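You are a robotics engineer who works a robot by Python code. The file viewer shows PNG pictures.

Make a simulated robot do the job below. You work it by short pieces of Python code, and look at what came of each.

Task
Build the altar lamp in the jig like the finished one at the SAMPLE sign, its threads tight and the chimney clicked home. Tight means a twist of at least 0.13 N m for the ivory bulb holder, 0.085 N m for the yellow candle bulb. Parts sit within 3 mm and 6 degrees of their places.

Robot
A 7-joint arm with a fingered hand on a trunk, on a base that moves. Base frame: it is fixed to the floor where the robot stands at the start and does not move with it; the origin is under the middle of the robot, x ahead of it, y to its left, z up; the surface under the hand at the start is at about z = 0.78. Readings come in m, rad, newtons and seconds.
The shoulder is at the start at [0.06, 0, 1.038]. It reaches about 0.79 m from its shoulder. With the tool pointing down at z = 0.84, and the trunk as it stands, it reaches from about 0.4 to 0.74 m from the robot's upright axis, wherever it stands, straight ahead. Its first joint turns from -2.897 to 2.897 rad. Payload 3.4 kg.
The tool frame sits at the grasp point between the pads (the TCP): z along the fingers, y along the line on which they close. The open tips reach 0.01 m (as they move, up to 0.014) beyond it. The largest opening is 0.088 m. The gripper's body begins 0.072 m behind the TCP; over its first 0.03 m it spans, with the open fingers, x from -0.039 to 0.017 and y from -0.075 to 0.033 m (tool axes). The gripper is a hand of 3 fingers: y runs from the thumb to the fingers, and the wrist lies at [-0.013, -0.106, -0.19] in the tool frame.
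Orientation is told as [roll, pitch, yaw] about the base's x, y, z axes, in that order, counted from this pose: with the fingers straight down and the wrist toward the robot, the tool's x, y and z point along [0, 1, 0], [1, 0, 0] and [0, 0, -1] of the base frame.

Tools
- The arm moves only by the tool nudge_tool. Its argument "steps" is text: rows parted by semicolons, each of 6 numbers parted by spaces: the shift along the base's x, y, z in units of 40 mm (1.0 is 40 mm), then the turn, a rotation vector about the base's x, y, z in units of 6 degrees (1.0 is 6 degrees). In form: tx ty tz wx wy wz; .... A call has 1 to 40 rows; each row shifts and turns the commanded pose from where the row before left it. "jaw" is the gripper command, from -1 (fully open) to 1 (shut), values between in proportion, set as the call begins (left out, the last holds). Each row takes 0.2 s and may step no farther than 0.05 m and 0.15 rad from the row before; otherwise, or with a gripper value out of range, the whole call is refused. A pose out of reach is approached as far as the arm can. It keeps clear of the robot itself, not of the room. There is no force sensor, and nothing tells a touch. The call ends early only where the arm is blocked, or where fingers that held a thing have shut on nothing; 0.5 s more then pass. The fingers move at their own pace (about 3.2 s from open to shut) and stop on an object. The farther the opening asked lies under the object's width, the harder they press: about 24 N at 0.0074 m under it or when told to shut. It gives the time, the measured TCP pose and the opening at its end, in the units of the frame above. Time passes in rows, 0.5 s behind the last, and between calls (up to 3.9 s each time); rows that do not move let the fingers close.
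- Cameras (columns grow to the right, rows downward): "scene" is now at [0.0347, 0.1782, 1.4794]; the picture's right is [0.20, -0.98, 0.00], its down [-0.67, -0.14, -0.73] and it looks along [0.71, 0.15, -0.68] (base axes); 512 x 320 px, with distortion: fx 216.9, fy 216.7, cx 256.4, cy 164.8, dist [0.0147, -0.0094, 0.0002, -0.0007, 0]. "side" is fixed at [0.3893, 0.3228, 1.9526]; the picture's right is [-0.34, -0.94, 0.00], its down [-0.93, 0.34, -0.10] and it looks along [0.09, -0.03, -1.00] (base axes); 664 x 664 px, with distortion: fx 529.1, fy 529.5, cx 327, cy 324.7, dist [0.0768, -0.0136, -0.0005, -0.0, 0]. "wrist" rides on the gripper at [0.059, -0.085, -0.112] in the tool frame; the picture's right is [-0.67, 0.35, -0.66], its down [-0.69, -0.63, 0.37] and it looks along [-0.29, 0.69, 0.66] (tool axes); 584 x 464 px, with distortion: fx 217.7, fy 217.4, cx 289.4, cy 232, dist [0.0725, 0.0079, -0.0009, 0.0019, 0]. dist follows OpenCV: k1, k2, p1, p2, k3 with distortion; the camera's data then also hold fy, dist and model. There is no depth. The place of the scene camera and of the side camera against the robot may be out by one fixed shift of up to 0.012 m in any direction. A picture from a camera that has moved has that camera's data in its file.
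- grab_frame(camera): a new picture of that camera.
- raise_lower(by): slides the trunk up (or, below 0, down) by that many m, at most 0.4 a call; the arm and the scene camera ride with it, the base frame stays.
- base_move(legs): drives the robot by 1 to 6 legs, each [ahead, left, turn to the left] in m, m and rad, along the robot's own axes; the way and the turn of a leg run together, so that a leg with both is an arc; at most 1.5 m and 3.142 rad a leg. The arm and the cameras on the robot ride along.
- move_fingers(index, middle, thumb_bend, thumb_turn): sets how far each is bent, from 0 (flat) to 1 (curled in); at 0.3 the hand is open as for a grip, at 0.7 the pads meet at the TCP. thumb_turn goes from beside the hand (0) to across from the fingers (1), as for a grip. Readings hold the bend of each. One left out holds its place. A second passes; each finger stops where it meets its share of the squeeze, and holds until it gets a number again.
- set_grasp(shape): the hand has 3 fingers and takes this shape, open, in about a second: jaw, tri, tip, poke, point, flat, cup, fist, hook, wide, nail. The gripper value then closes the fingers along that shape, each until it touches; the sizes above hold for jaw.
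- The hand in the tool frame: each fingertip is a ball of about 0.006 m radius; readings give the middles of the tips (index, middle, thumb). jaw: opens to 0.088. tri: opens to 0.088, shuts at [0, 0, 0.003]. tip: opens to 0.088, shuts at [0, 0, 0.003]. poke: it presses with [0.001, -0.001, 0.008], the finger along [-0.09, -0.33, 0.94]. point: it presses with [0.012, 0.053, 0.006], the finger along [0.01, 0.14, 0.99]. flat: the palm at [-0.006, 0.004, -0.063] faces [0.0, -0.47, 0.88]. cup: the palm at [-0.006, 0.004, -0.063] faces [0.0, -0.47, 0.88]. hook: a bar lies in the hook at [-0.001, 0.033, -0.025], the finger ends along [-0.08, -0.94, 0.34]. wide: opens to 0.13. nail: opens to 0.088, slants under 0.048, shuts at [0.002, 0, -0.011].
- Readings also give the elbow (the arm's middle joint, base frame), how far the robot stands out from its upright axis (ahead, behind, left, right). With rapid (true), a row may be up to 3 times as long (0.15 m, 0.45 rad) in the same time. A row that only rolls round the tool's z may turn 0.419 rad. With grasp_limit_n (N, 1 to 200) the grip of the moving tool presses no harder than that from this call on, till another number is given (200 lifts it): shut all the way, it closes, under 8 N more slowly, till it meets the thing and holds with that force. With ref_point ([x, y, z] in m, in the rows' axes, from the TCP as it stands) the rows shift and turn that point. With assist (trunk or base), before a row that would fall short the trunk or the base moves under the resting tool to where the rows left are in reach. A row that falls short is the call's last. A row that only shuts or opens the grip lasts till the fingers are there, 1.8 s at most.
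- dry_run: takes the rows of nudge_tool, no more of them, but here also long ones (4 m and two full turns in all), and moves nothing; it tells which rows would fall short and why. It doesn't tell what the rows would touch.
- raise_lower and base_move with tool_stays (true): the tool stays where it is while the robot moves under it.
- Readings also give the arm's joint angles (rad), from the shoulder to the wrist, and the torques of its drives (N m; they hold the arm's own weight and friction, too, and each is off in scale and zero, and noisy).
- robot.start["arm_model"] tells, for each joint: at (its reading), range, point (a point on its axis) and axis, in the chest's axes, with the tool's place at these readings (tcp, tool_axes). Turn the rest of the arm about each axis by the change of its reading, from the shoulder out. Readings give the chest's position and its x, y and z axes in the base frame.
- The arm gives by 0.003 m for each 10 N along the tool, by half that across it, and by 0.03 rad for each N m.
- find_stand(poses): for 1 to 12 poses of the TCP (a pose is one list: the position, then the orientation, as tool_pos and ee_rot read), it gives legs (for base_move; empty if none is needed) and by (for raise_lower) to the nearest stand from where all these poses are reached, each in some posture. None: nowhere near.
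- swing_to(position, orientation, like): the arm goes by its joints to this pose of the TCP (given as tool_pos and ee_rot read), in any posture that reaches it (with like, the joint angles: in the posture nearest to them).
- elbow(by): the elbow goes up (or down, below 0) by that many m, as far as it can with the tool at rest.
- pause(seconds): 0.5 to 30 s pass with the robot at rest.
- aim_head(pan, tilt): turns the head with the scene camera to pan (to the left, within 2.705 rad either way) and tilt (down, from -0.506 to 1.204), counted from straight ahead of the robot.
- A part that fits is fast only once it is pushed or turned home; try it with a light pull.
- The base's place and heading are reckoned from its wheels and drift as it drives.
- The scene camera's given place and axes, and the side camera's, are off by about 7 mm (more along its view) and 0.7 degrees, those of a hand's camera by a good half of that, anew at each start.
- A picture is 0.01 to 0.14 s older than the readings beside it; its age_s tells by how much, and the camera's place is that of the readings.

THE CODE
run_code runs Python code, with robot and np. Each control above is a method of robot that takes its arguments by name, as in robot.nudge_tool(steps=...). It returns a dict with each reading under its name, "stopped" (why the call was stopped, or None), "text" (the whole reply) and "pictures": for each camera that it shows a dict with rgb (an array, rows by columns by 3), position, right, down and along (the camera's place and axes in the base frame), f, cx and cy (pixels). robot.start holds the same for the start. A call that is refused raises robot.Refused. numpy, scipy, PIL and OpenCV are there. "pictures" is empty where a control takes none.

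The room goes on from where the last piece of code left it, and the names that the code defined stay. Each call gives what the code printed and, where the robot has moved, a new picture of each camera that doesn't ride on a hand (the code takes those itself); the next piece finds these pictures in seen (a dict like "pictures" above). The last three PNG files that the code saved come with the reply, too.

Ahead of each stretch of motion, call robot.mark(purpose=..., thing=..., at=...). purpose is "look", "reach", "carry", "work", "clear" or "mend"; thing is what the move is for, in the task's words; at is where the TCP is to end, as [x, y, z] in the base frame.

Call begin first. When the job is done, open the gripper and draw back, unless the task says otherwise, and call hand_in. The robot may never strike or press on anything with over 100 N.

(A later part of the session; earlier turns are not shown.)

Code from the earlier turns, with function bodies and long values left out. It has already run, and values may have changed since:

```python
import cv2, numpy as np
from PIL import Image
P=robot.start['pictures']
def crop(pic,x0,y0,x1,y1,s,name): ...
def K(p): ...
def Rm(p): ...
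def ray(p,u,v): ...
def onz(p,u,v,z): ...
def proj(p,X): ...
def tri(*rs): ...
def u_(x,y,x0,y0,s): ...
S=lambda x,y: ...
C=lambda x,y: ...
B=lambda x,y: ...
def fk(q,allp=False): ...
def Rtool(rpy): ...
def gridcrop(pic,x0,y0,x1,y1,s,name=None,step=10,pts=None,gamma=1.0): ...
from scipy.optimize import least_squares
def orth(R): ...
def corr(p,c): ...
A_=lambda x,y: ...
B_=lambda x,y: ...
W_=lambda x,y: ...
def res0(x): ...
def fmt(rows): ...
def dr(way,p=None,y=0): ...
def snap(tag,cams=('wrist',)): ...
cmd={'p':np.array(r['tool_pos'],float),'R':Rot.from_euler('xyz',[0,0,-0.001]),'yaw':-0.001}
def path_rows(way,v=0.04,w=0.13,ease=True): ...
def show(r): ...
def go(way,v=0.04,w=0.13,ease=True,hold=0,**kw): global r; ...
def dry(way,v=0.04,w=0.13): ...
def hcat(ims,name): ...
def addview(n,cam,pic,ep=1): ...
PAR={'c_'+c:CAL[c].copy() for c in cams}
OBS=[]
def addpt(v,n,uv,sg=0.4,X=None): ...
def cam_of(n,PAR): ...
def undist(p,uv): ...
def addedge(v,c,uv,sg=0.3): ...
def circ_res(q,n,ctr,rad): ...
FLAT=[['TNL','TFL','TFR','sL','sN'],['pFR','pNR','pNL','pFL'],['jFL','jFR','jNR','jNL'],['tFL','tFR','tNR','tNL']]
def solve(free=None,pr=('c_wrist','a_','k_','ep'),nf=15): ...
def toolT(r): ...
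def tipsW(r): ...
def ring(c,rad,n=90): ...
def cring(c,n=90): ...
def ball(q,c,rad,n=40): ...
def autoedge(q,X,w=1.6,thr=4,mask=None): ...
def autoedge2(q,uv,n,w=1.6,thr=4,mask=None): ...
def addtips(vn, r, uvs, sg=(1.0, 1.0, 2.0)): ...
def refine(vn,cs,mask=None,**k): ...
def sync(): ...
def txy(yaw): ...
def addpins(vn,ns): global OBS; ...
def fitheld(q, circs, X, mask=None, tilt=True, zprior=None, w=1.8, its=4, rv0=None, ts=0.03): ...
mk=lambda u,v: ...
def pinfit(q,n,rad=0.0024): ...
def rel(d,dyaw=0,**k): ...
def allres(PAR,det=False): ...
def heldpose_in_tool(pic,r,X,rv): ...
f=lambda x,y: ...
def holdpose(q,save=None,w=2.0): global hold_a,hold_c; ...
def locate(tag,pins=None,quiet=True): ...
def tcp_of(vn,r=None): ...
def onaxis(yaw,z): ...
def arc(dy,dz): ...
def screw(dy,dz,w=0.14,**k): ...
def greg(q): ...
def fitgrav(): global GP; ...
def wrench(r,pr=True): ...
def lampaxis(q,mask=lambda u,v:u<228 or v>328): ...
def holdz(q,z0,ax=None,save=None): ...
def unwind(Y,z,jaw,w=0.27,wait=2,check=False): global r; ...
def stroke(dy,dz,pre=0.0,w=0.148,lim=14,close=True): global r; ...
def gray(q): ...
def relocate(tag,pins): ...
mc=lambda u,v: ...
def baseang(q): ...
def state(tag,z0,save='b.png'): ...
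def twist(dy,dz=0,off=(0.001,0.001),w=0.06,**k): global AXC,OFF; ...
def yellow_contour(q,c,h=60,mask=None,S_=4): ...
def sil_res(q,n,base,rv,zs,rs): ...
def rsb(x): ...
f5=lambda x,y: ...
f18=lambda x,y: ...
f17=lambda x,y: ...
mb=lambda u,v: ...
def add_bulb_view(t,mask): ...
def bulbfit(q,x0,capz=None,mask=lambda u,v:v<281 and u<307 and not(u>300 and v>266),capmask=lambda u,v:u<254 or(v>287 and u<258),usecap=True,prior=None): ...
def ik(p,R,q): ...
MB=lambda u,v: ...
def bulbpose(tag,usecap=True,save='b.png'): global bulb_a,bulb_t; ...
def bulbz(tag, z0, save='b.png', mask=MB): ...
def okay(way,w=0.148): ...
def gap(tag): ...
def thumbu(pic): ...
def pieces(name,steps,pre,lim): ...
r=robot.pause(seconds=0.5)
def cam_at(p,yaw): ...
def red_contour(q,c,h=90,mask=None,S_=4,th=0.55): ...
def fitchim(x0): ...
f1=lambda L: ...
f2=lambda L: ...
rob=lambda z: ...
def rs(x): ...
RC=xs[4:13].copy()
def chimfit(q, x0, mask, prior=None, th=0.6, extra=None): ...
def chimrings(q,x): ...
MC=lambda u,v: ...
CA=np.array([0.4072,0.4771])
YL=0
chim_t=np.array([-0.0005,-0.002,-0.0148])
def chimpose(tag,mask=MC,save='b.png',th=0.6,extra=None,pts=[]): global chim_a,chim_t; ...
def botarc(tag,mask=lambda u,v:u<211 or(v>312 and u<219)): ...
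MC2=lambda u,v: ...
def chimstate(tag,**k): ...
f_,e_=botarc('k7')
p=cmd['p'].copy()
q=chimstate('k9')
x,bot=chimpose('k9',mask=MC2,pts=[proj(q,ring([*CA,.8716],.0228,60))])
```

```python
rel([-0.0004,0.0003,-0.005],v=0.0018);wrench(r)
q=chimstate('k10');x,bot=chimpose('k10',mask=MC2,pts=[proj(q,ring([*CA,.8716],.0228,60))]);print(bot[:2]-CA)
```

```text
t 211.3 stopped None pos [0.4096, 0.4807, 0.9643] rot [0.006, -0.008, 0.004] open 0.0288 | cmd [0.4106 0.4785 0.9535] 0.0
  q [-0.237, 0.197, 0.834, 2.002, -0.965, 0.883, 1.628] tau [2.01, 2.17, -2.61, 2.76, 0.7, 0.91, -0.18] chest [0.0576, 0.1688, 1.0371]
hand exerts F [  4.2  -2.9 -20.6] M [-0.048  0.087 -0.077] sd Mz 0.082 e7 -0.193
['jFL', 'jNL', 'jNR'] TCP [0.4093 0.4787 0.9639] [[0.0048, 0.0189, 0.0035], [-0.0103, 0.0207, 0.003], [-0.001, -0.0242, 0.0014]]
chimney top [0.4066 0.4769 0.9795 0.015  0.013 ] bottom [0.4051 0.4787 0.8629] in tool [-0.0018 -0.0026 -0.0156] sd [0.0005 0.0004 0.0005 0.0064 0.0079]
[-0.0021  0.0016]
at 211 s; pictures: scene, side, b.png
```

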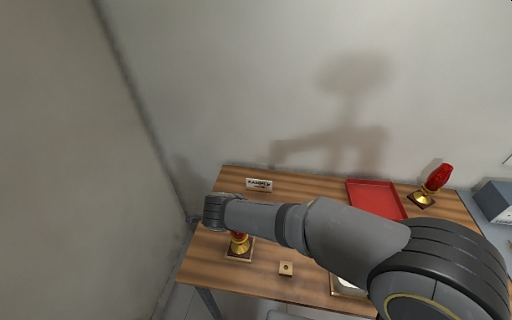

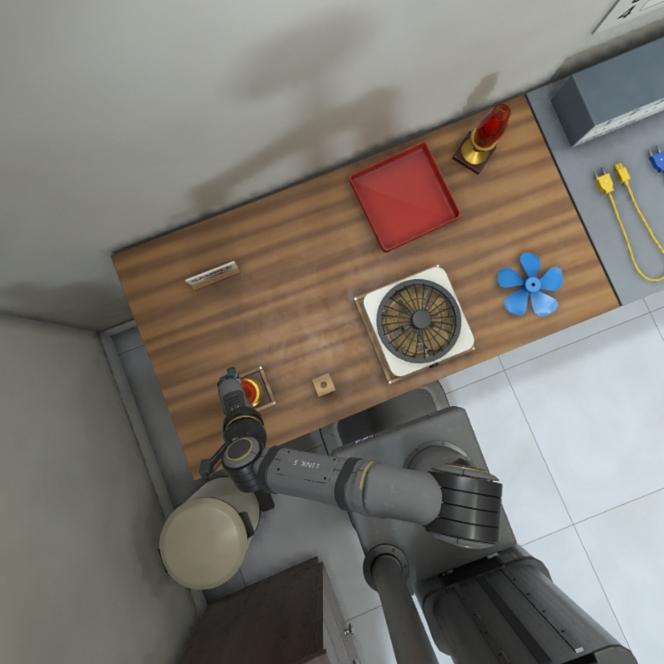

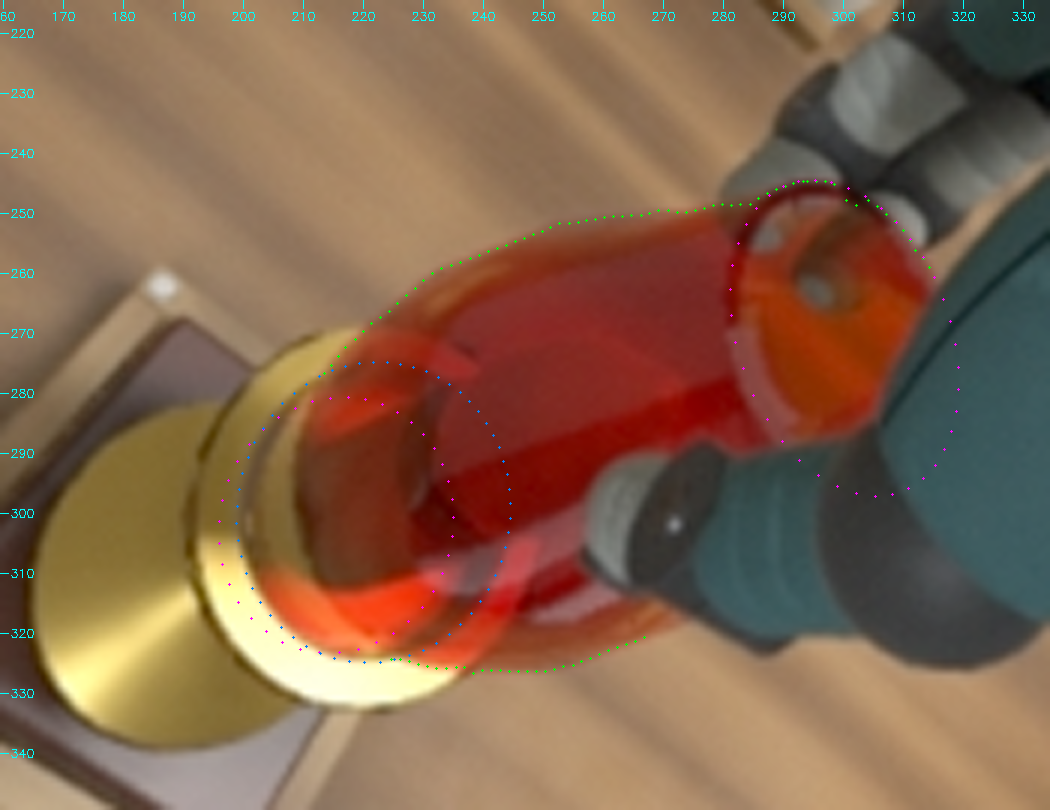

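```python
def topz(tag):
    q=cam_of(tag,PAR);x=fitheld(q,[(0,.0286)],np.r_[CA,.8716],lambda u,v:u<proj(q,np.r_[CA,.8716])[0][0]-8 or (v>proj(q,np.r_[CA,.8716])[0][1]+28),tilt=False,w=2,zprior=(.8716,1e-5))[0][:2]
    dv=CA-q['position'][:2];dv/=np.linalg.norm(dv);sv=np.array([-dv[1],dv[0]]);pt,Rt=tcp_of(tag);y=np.array([pt[2]+0.015,0.])
    c=pt+Rt@chim_t;uc,vc=proj(q,c)[0]
    e=autoedge(q,ring(c,RC[-1],120),w=1.8,mask=lambda u,v:v<vc-17 and u>uc-13);n=undist(q,e)
    y=least_squares(lambda y:circ_res(q,n,np.r_[CA+y[1]*sv,y[0]],RC[-1]),y,x_scale=.001,loss='soft_l1',f_scale=.3).x
    print(tag,'top z,side on cup axis',y,'cup as seen',x,'foot',lampaxis(q,lambda u,v:u<188))
rel([-0.0003,0.0005,-0.0045],v=0.0018);wrench(r)
q=chimstate('k11');x,bot=chimpose('k11',mask=MC2,pts=[proj(q,ring([*CA,.8716],.0228,60))]);print(bot[:2]-CA)
for t in('k9','k10','k11'):topz(t)
```

```text
t 212.3 stopped None pos [0.4092, 0.4797, 0.964] rot [0.005, -0.012, 0.003] open 0.0287 | cmd [0.4103 0.479  0.949 ] 0.0
  q [-0.244, 0.204, 0.833, 2.0, -0.976, 0.888, 1.644] tau [0.72, 5.51, -1.84, 5.7, 1.75, 0.62, -0.22] chest [0.0579, 0.1688, 1.0379]
hand exerts F [  1.8  -1.4 -29. ] M [-0.074  0.09  -0.114] sd Mz 0.082 e7 -0.230
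['jFL', 'jNL', 'jNR'] TCP [0.409  0.4796 0.9634] [[0.0042, 0.019, 0.0029], [-0.01, 0.021, 0.0024], [-0.001, -0.0242, 0.0014]]
chimney top [0.4064 0.4772 0.9796 0.0124 0.0122] bottom [0.405  0.4786 0.863 ] in tool [-0.0023 -0.0024 -0.0162] sd [0.0005 0.0004 0.0005 0.0061 0.0076]
[-0.0022  0.0015]
k9 top z,side on cup axis [ 0.9791 -0.0001] cup as seen [0.4075 0.4769] foot [0.4069 0.4781]
k10 top z,side on cup axis [ 0.9789 -0.0004] cup as seen [0.4072 0.477 ] foot [0.4068 0.4781]
k11 top z,side on cup axis [ 0.9786 -0.0002] cup as seen [0.4072 0.4769] foot [0.4068 0.4782]
at 212 s; pictures: scene, side, b.png
```

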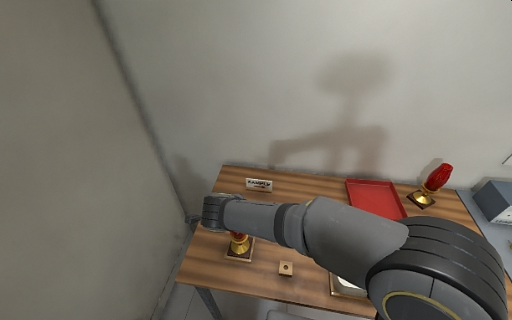

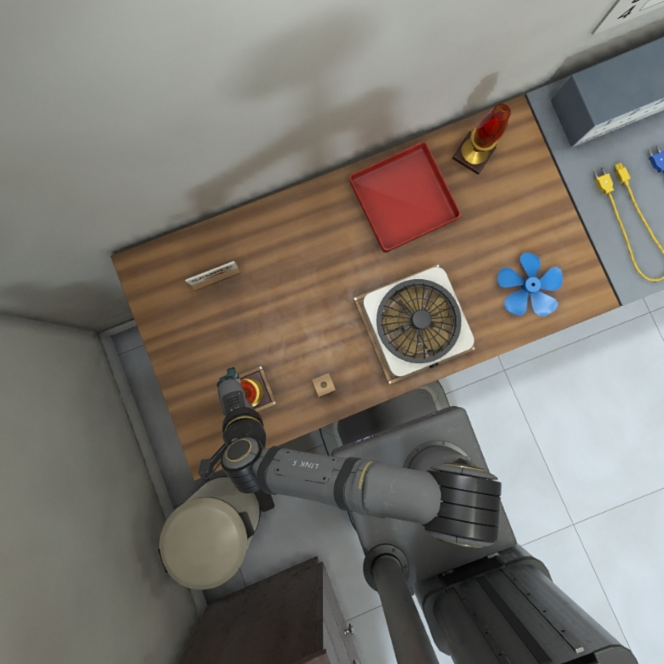

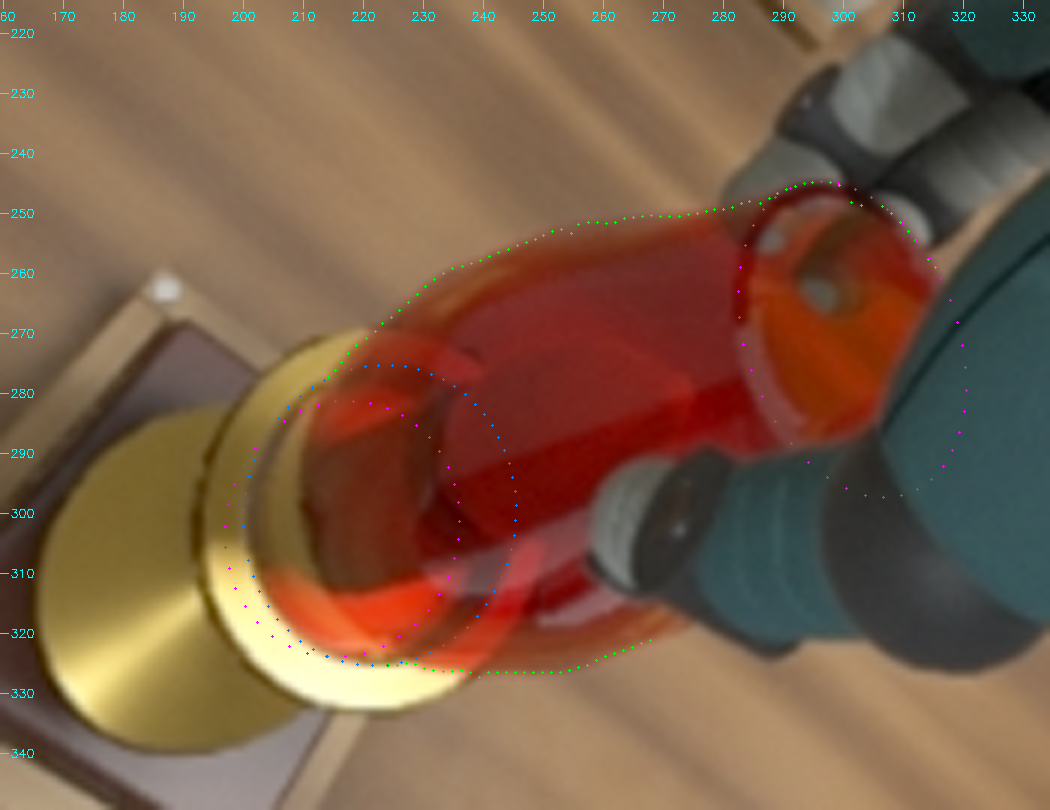

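```python
robot.mark(purpose='work',thing='light pull on the red chimney to check the click',at=[0.409,0.478,0.967])
go([[0.4105,0.4786,0.9648,YL]],v=0.004);wrench(r)
q=chimstate('k12');x,bot=chimpose('k12',mask=MC2,pts=[proj(q,ring([*CA,.8716],.0228,60)),proj(q,ring([.4068,.4781,PAR['k_foot'][0]],PAR['k_foot'][1],60))]);topz('k12')
```

```text
t 213.6 stopped None pos [0.4075, 0.48, 0.9651] rot [-0.003, 0.0, 0.001] open 0.0288 | cmd [0.4105 0.4786 0.9648] 0.0
  q [-0.239, 0.187, 0.836, 1.998, -0.946, 0.894, 1.618] tau [0.85, -5.63, 0.24, -3.66, -0.29, 0.24, -0.05] chest [0.0592, 0.1709, 1.0366]
hand exerts F [-0.4 -1.8  0.4] M [0.056 0.092 0.034] sd Mz 0.081 e7 -0.066
['jFL', 'jNL', 'jNR'] TCP [0.4087 0.4787 0.9657] [[0.0042, 0.019, 0.0029], [-0.01, 0.021, 0.0024], [-0.001, -0.0242, 0.0014]]
chimney top [0.4062 0.4763 0.9804 0.017  0.0093] bottom [0.4051 0.4783 0.8638] in tool [-0.0024 -0.0025 -0.0147] sd [0.0005 0.0004 0.0005 0.0063 0.0078]
k12 top z,side on cup axis [ 0.9798 -0.0011] cup as seen [0.4075 0.4763] foot [0.407 0.478]
at 214 s; pictures: scene, side, b.png
```

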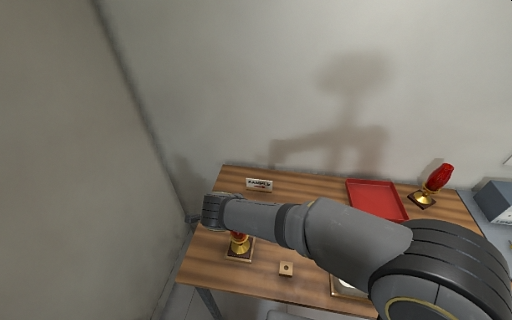

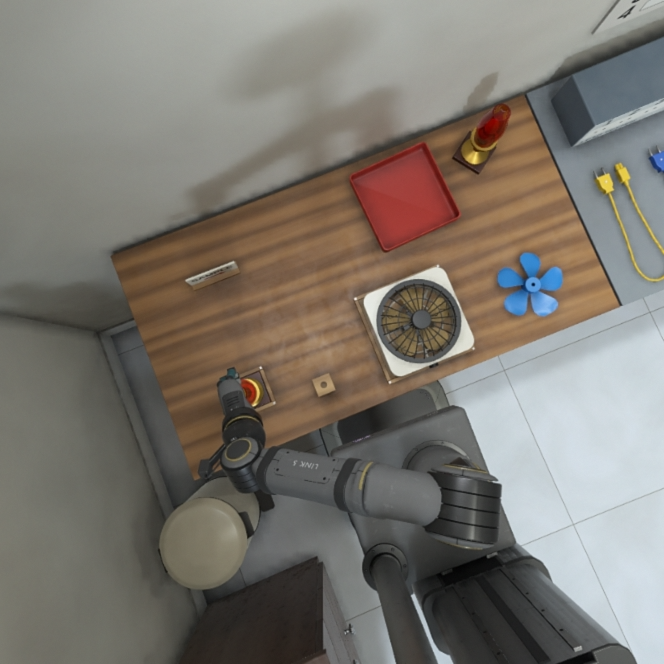

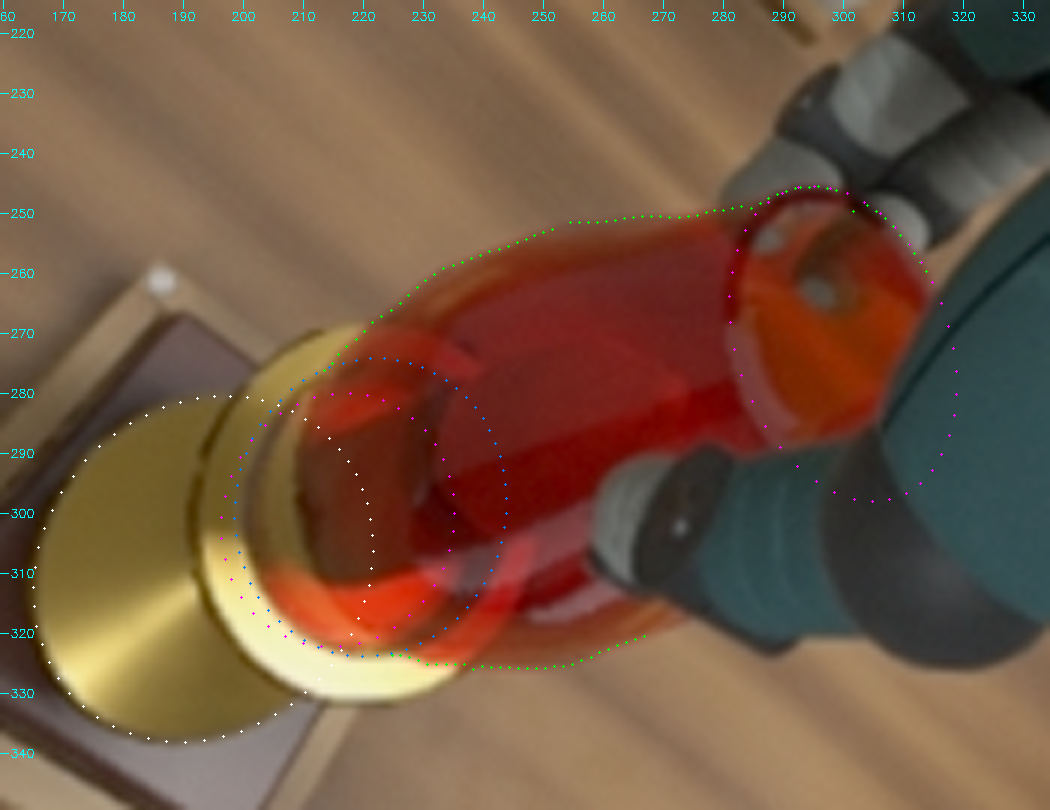

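```python
rel([0.0003,0.0008,0.0032],v=0.0012);wrench(r)
q=chimstate('k13');x,bot=chimpose('k13',mask=MC2,pts=[proj(q,ring([*CA,.8716],.0228,60)),proj(q,ring([.4068,.4781,PAR['k_foot'][0]],PAR['k_foot'][1],60))]);topz('k13')
hcat([gridcrop(cam_of(t,PAR),125,250,245,365,4,gamma=.75) for t in('k8','k12','k13')],'a.png')
```

```text
t 214.4 stopped None pos [0.4082, 0.4801, 0.9667] rot [-0.003, 0.0, -0.001] open 0.028 | cmd [0.4108 0.4794 0.968 ] 0.0
  q [-0.237, 0.185, 0.836, 1.998, -0.942, 0.894, 1.611] tau [0.92, -7.53, 0.74, -5.92, -0.83, -0.04, 0.01] chest [0.0594, 0.171, 1.0368]
hand exerts F [ 0.4 -0.7  5.7] M [0.052 0.087 0.065] sd Mz 0.081 e7 -0.010
['jFL', 'jNL', 'jNR'] TCP [0.409  0.4782 0.9664] [[0.0042, 0.019, 0.0029], [-0.01, 0.021, 0.0024], [-0.001, -0.0242, 0.0014]]
chimney top [0.4065 0.4757 0.9807 0.0198 0.0111] bottom [0.4052 0.478  0.8641] in tool [-0.0025 -0.0025 -0.0143] sd [0.0005 0.0004 0.0005 0.0065 0.0079]
k13 top z,side on cup axis [ 0.9805 -0.0015] cup as seen [0.4077 0.4759] foot [0.407  0.4777]
at 214 s; pictures: scene, side, b.png, a.png
```

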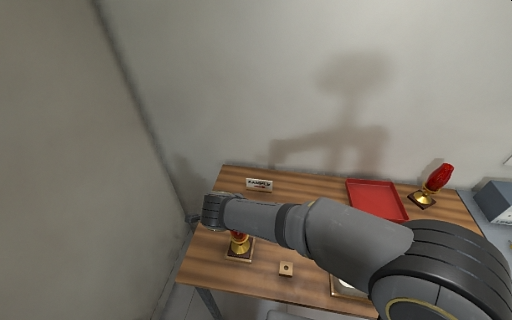

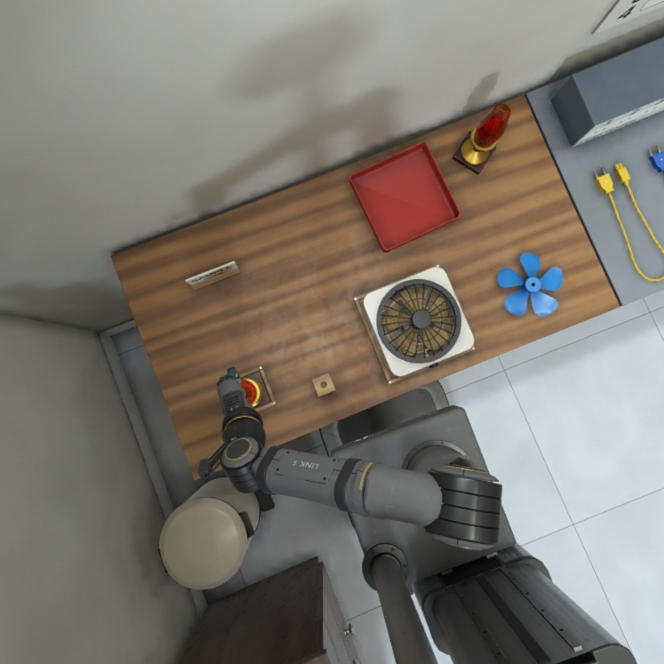

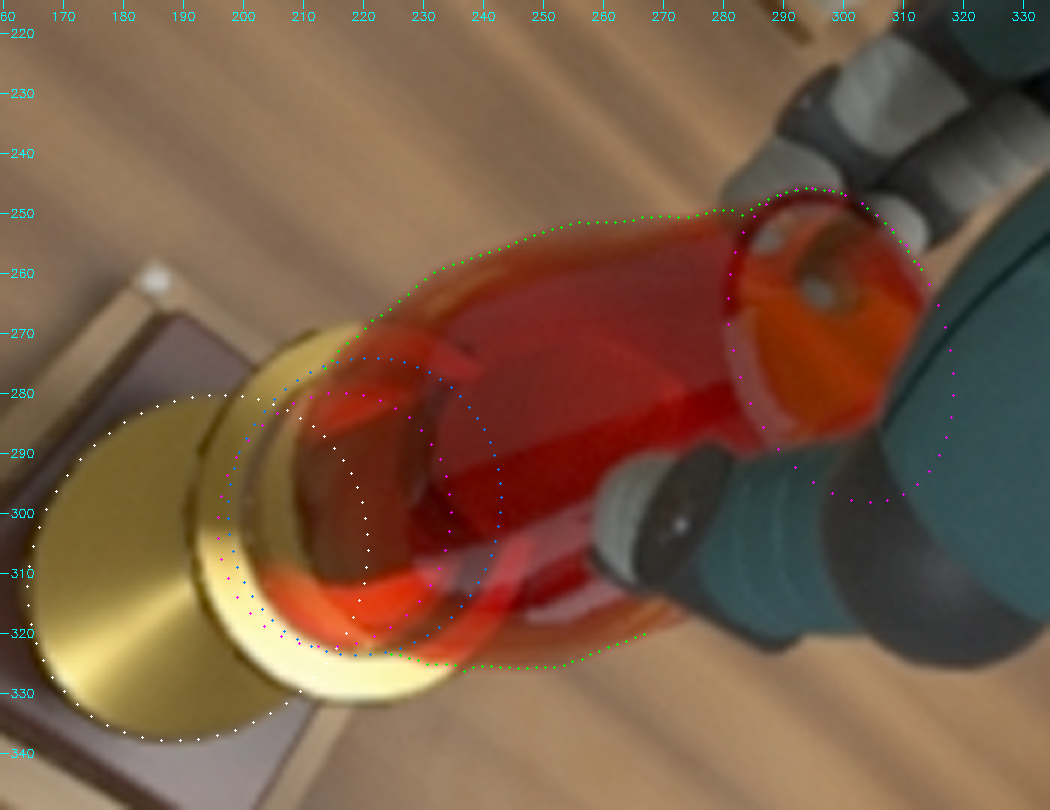

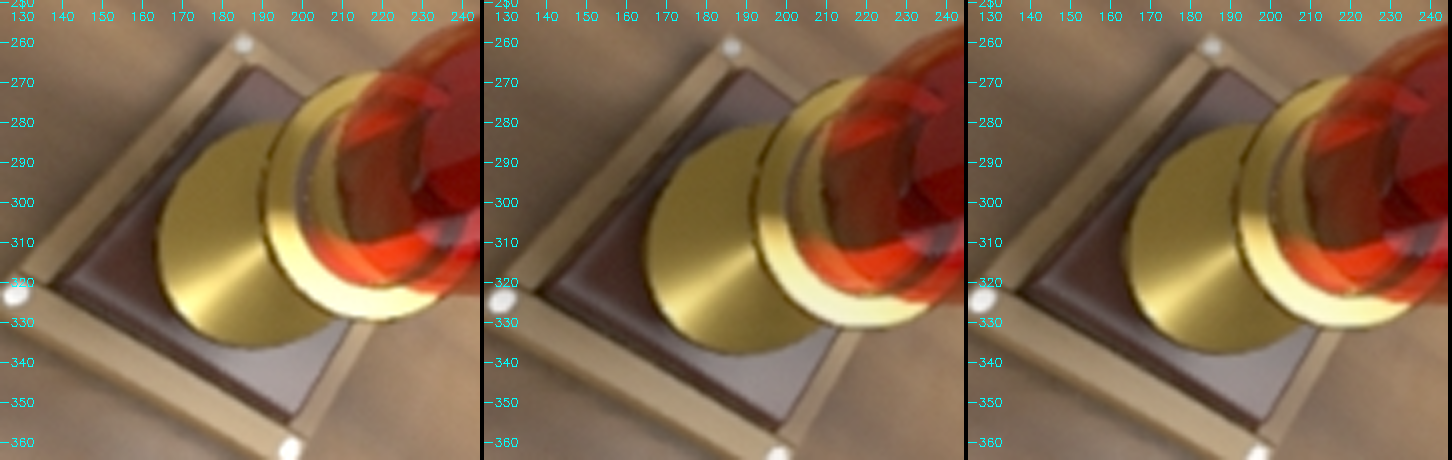

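```python
go([[0.4108,0.4798,0.9628,YL]],v=0.003);wrench(r)
robot.mark(purpose='clear',thing='finished altar lamp',at=[0.44,0.36,1.07])
p=cmd['p'].copy()
go([[*p,YL]],jaw=-0.6,hold=1)
assert r['opening']>0.042
q=chimstate('k14');topz('k14');gridcrop(q,120,215,335,375,5,'a.png',gamma=.75)
way=[[p[0],p[1],1.01,YL],[0.415,0.46,1.045,YL],[0.44,0.36,1.07,YL+10]]
assert okay(way,0.13)
go(way,v=0.028)
v=snap('end',('wrist','scene','side'));addview('end','wrist',v['wrist'])
gridcrop(v['wrist'],0,0,584,464,2,'b.png',20)
hcat([gridcrop(P['side'],100,80,600,490,2,step=100)[:, :],gridcrop(v['side'],100,80,600,490,2,step=100)],'c.png')
```

```text
t 215.2 stopped None pos [0.4089, 0.4812, 0.9646] rot [-0.001, -0.002, 0.001] open 0.0278 | cmd [0.4108 0.4798 0.9628] 0.0
  q [-0.243, 0.192, 0.834, 1.997, -0.951, 0.895, 1.621] tau [0.3, -5.26, -0.01, -4.58, -0.7, 0.28, 0.02] chest [0.0591, 0.1709, 1.037]
hand exerts F [ 1.7 -0.6  0.8] M [-0.075  0.021 -0.061] sd Mz 0.081 e7 0.001
t 216.8 stopped None pos [0.4091, 0.4806, 0.9649] rot [-0.003, -0.002, -0.001] open 0.0712 | cmd [0.4108 0.4798 0.9628] 0.0
  q [-0.246, 0.194, 0.833, 1.998, -0.956, 0.897, 1.628] tau [0.03, -5.3, 0.73, -4.15, -0.37, -0.01, 0.05] chest [0.0592, 0.1708, 1.0369]
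['jFL', 'jNL', 'jNR'] TCP [0.4089 0.4794 0.9647] [[0.0048, 0.0412, 0.0029], [-0.0104, 0.0406, 0.0025], [0.0003, -0.0407, 0.003]]
k14 top z,side on cup axis [0.9785 0.0003] cup as seen [0.4072 0.4771] foot [0.4068 0.4782]
every row is in reach
fingertips at the last pose, as now bent (base frame): [[0.477, 0.373, 1.068], [0.48, 0.358, 1.068], [0.397, 0.354, 1.068]]
t 218.9 stopped None pos [0.4387, 0.3616, 1.0703] rot [0.005, -0.004, 0.169] open 0.0705 | cmd [0.44 0.36 1.07] 0.1745
  q [-0.155, -0.312, 0.405, 2.084, -0.175, 0.749, 0.501] tau [0.18, -2.87, -0.95, -4.67, -0.23, -0.39, -0.04] chest [0.0591, 0.1705, 1.0369]
at 219 s; pictures: scene, side, a.png, b.png
```

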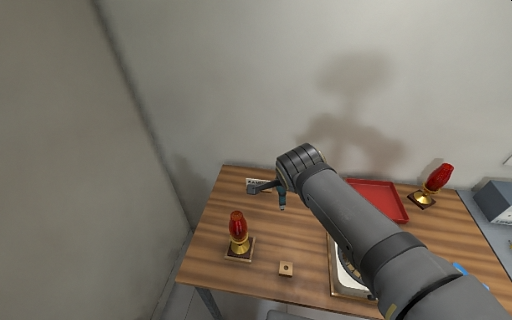

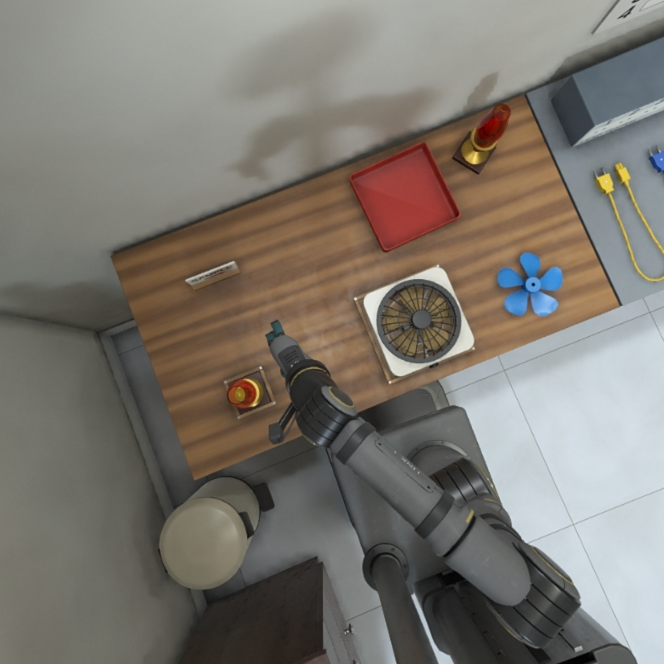

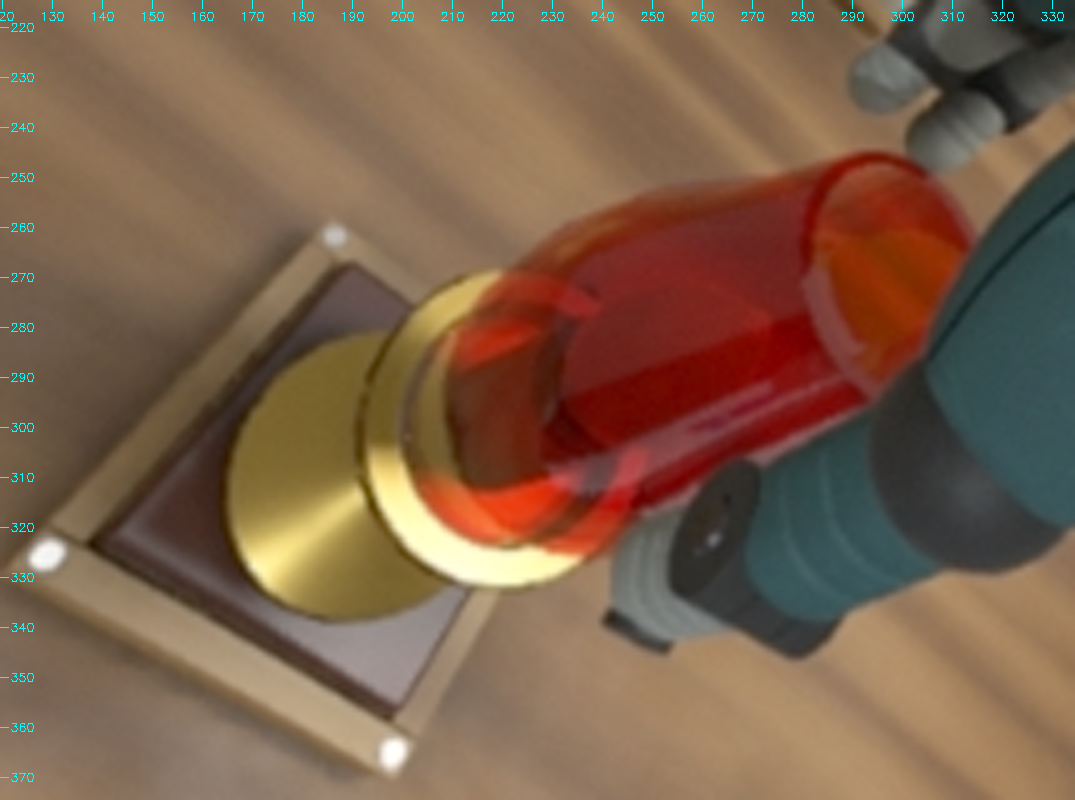

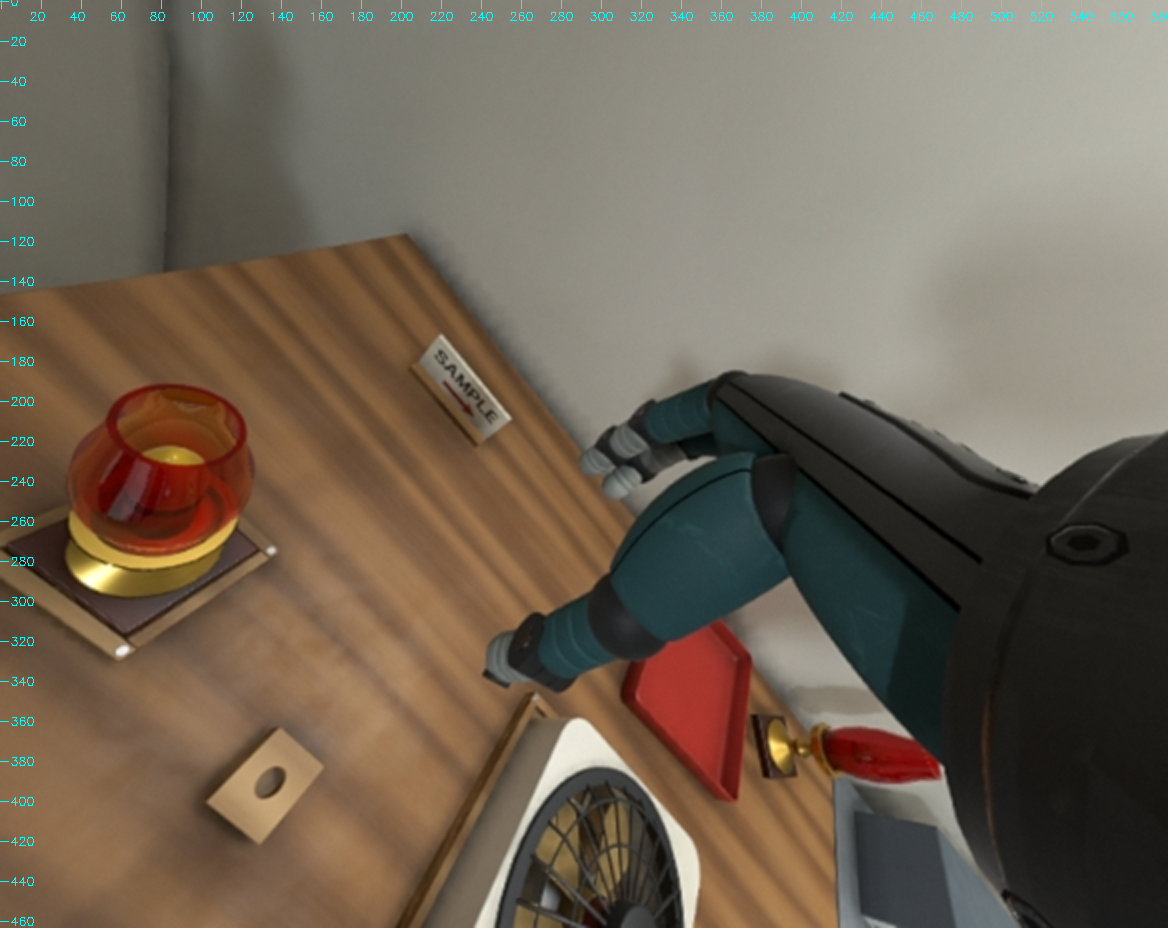

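```python
q=relocate('end',['jFR','jNR'])
x,sg,E=fitheld(q,[(0,RC[-1])],np.r_[CA,0.9786],lambda u,v:v<212,tilt=False,w=2.5,zprior=(0.9786,0.0005));print('chimney top',x[:3],'cup axis',CA,'jig centre',np.mean([PAR['p_'+n] for n in FLAT[2]],0))
gridcrop(q,0,175,160,340,6,'a.png',gamma=.75,pts=[proj(q,ring([*CA,.9786],RC[-1],60)),proj(q,ring([*CA,.8716],.0286,60))])
d=np.abs(P['side']['rgb'].astype(int)-v['side']['rgb']).max(2)
Image.fromarray(np.clip(d*4,0,255).astype(np.uint8)).save('b.png')
```

```text
chimney top [0.407  0.4765 0.9794] cup axis [0.4072 0.4771] jig centre [0.4071 0.478  0.7951]
at 219 s; pictures: a.png, b.png
```

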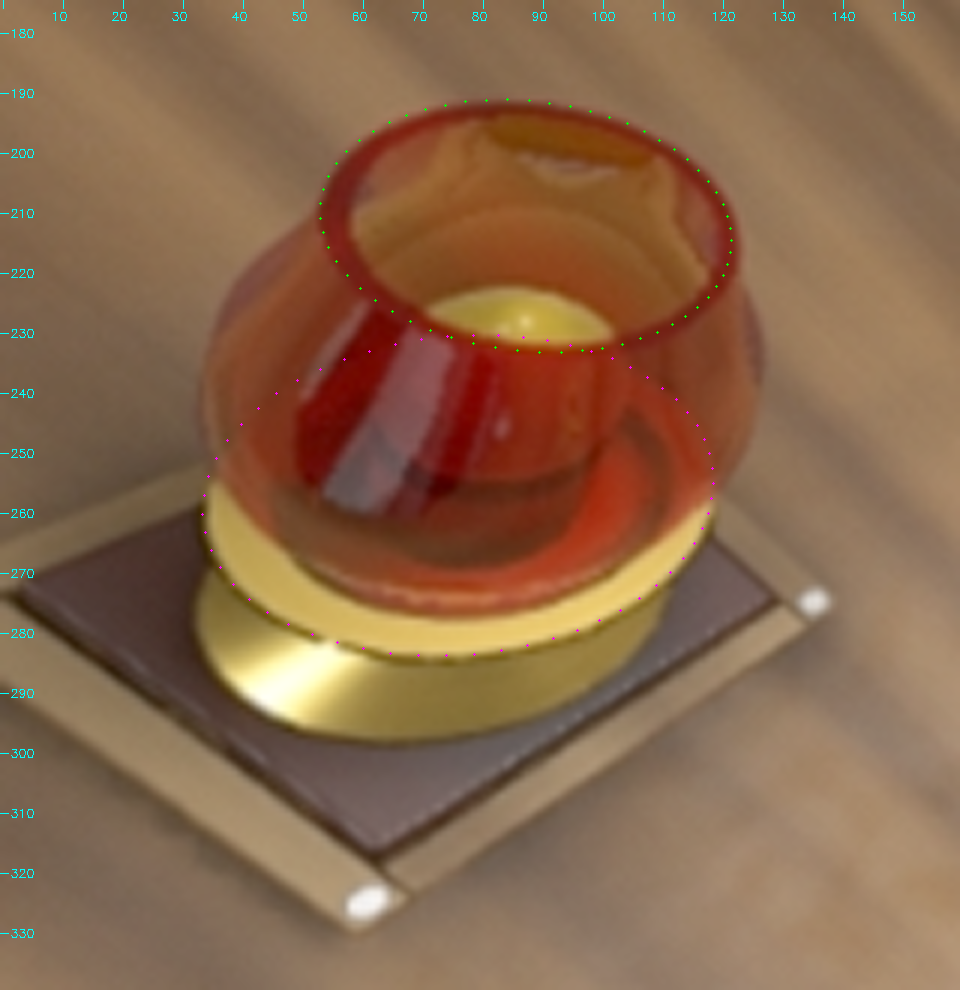

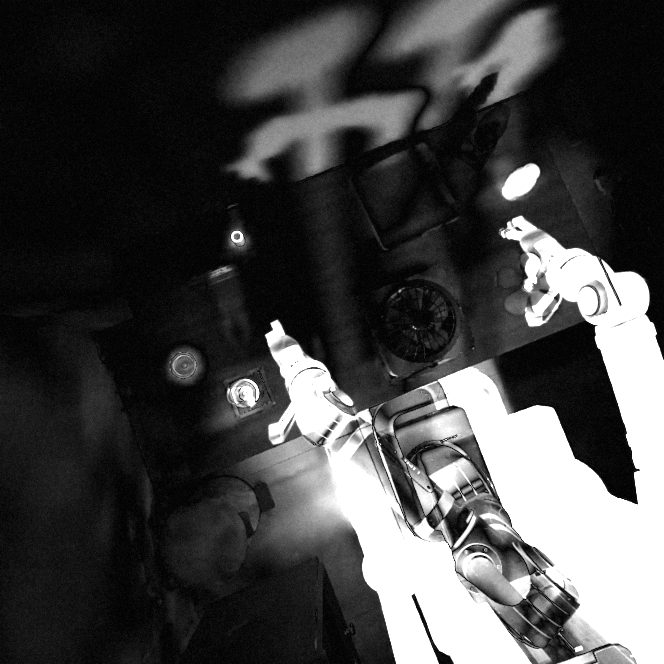

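Request:
hand_in()

```text
Handed in.
```

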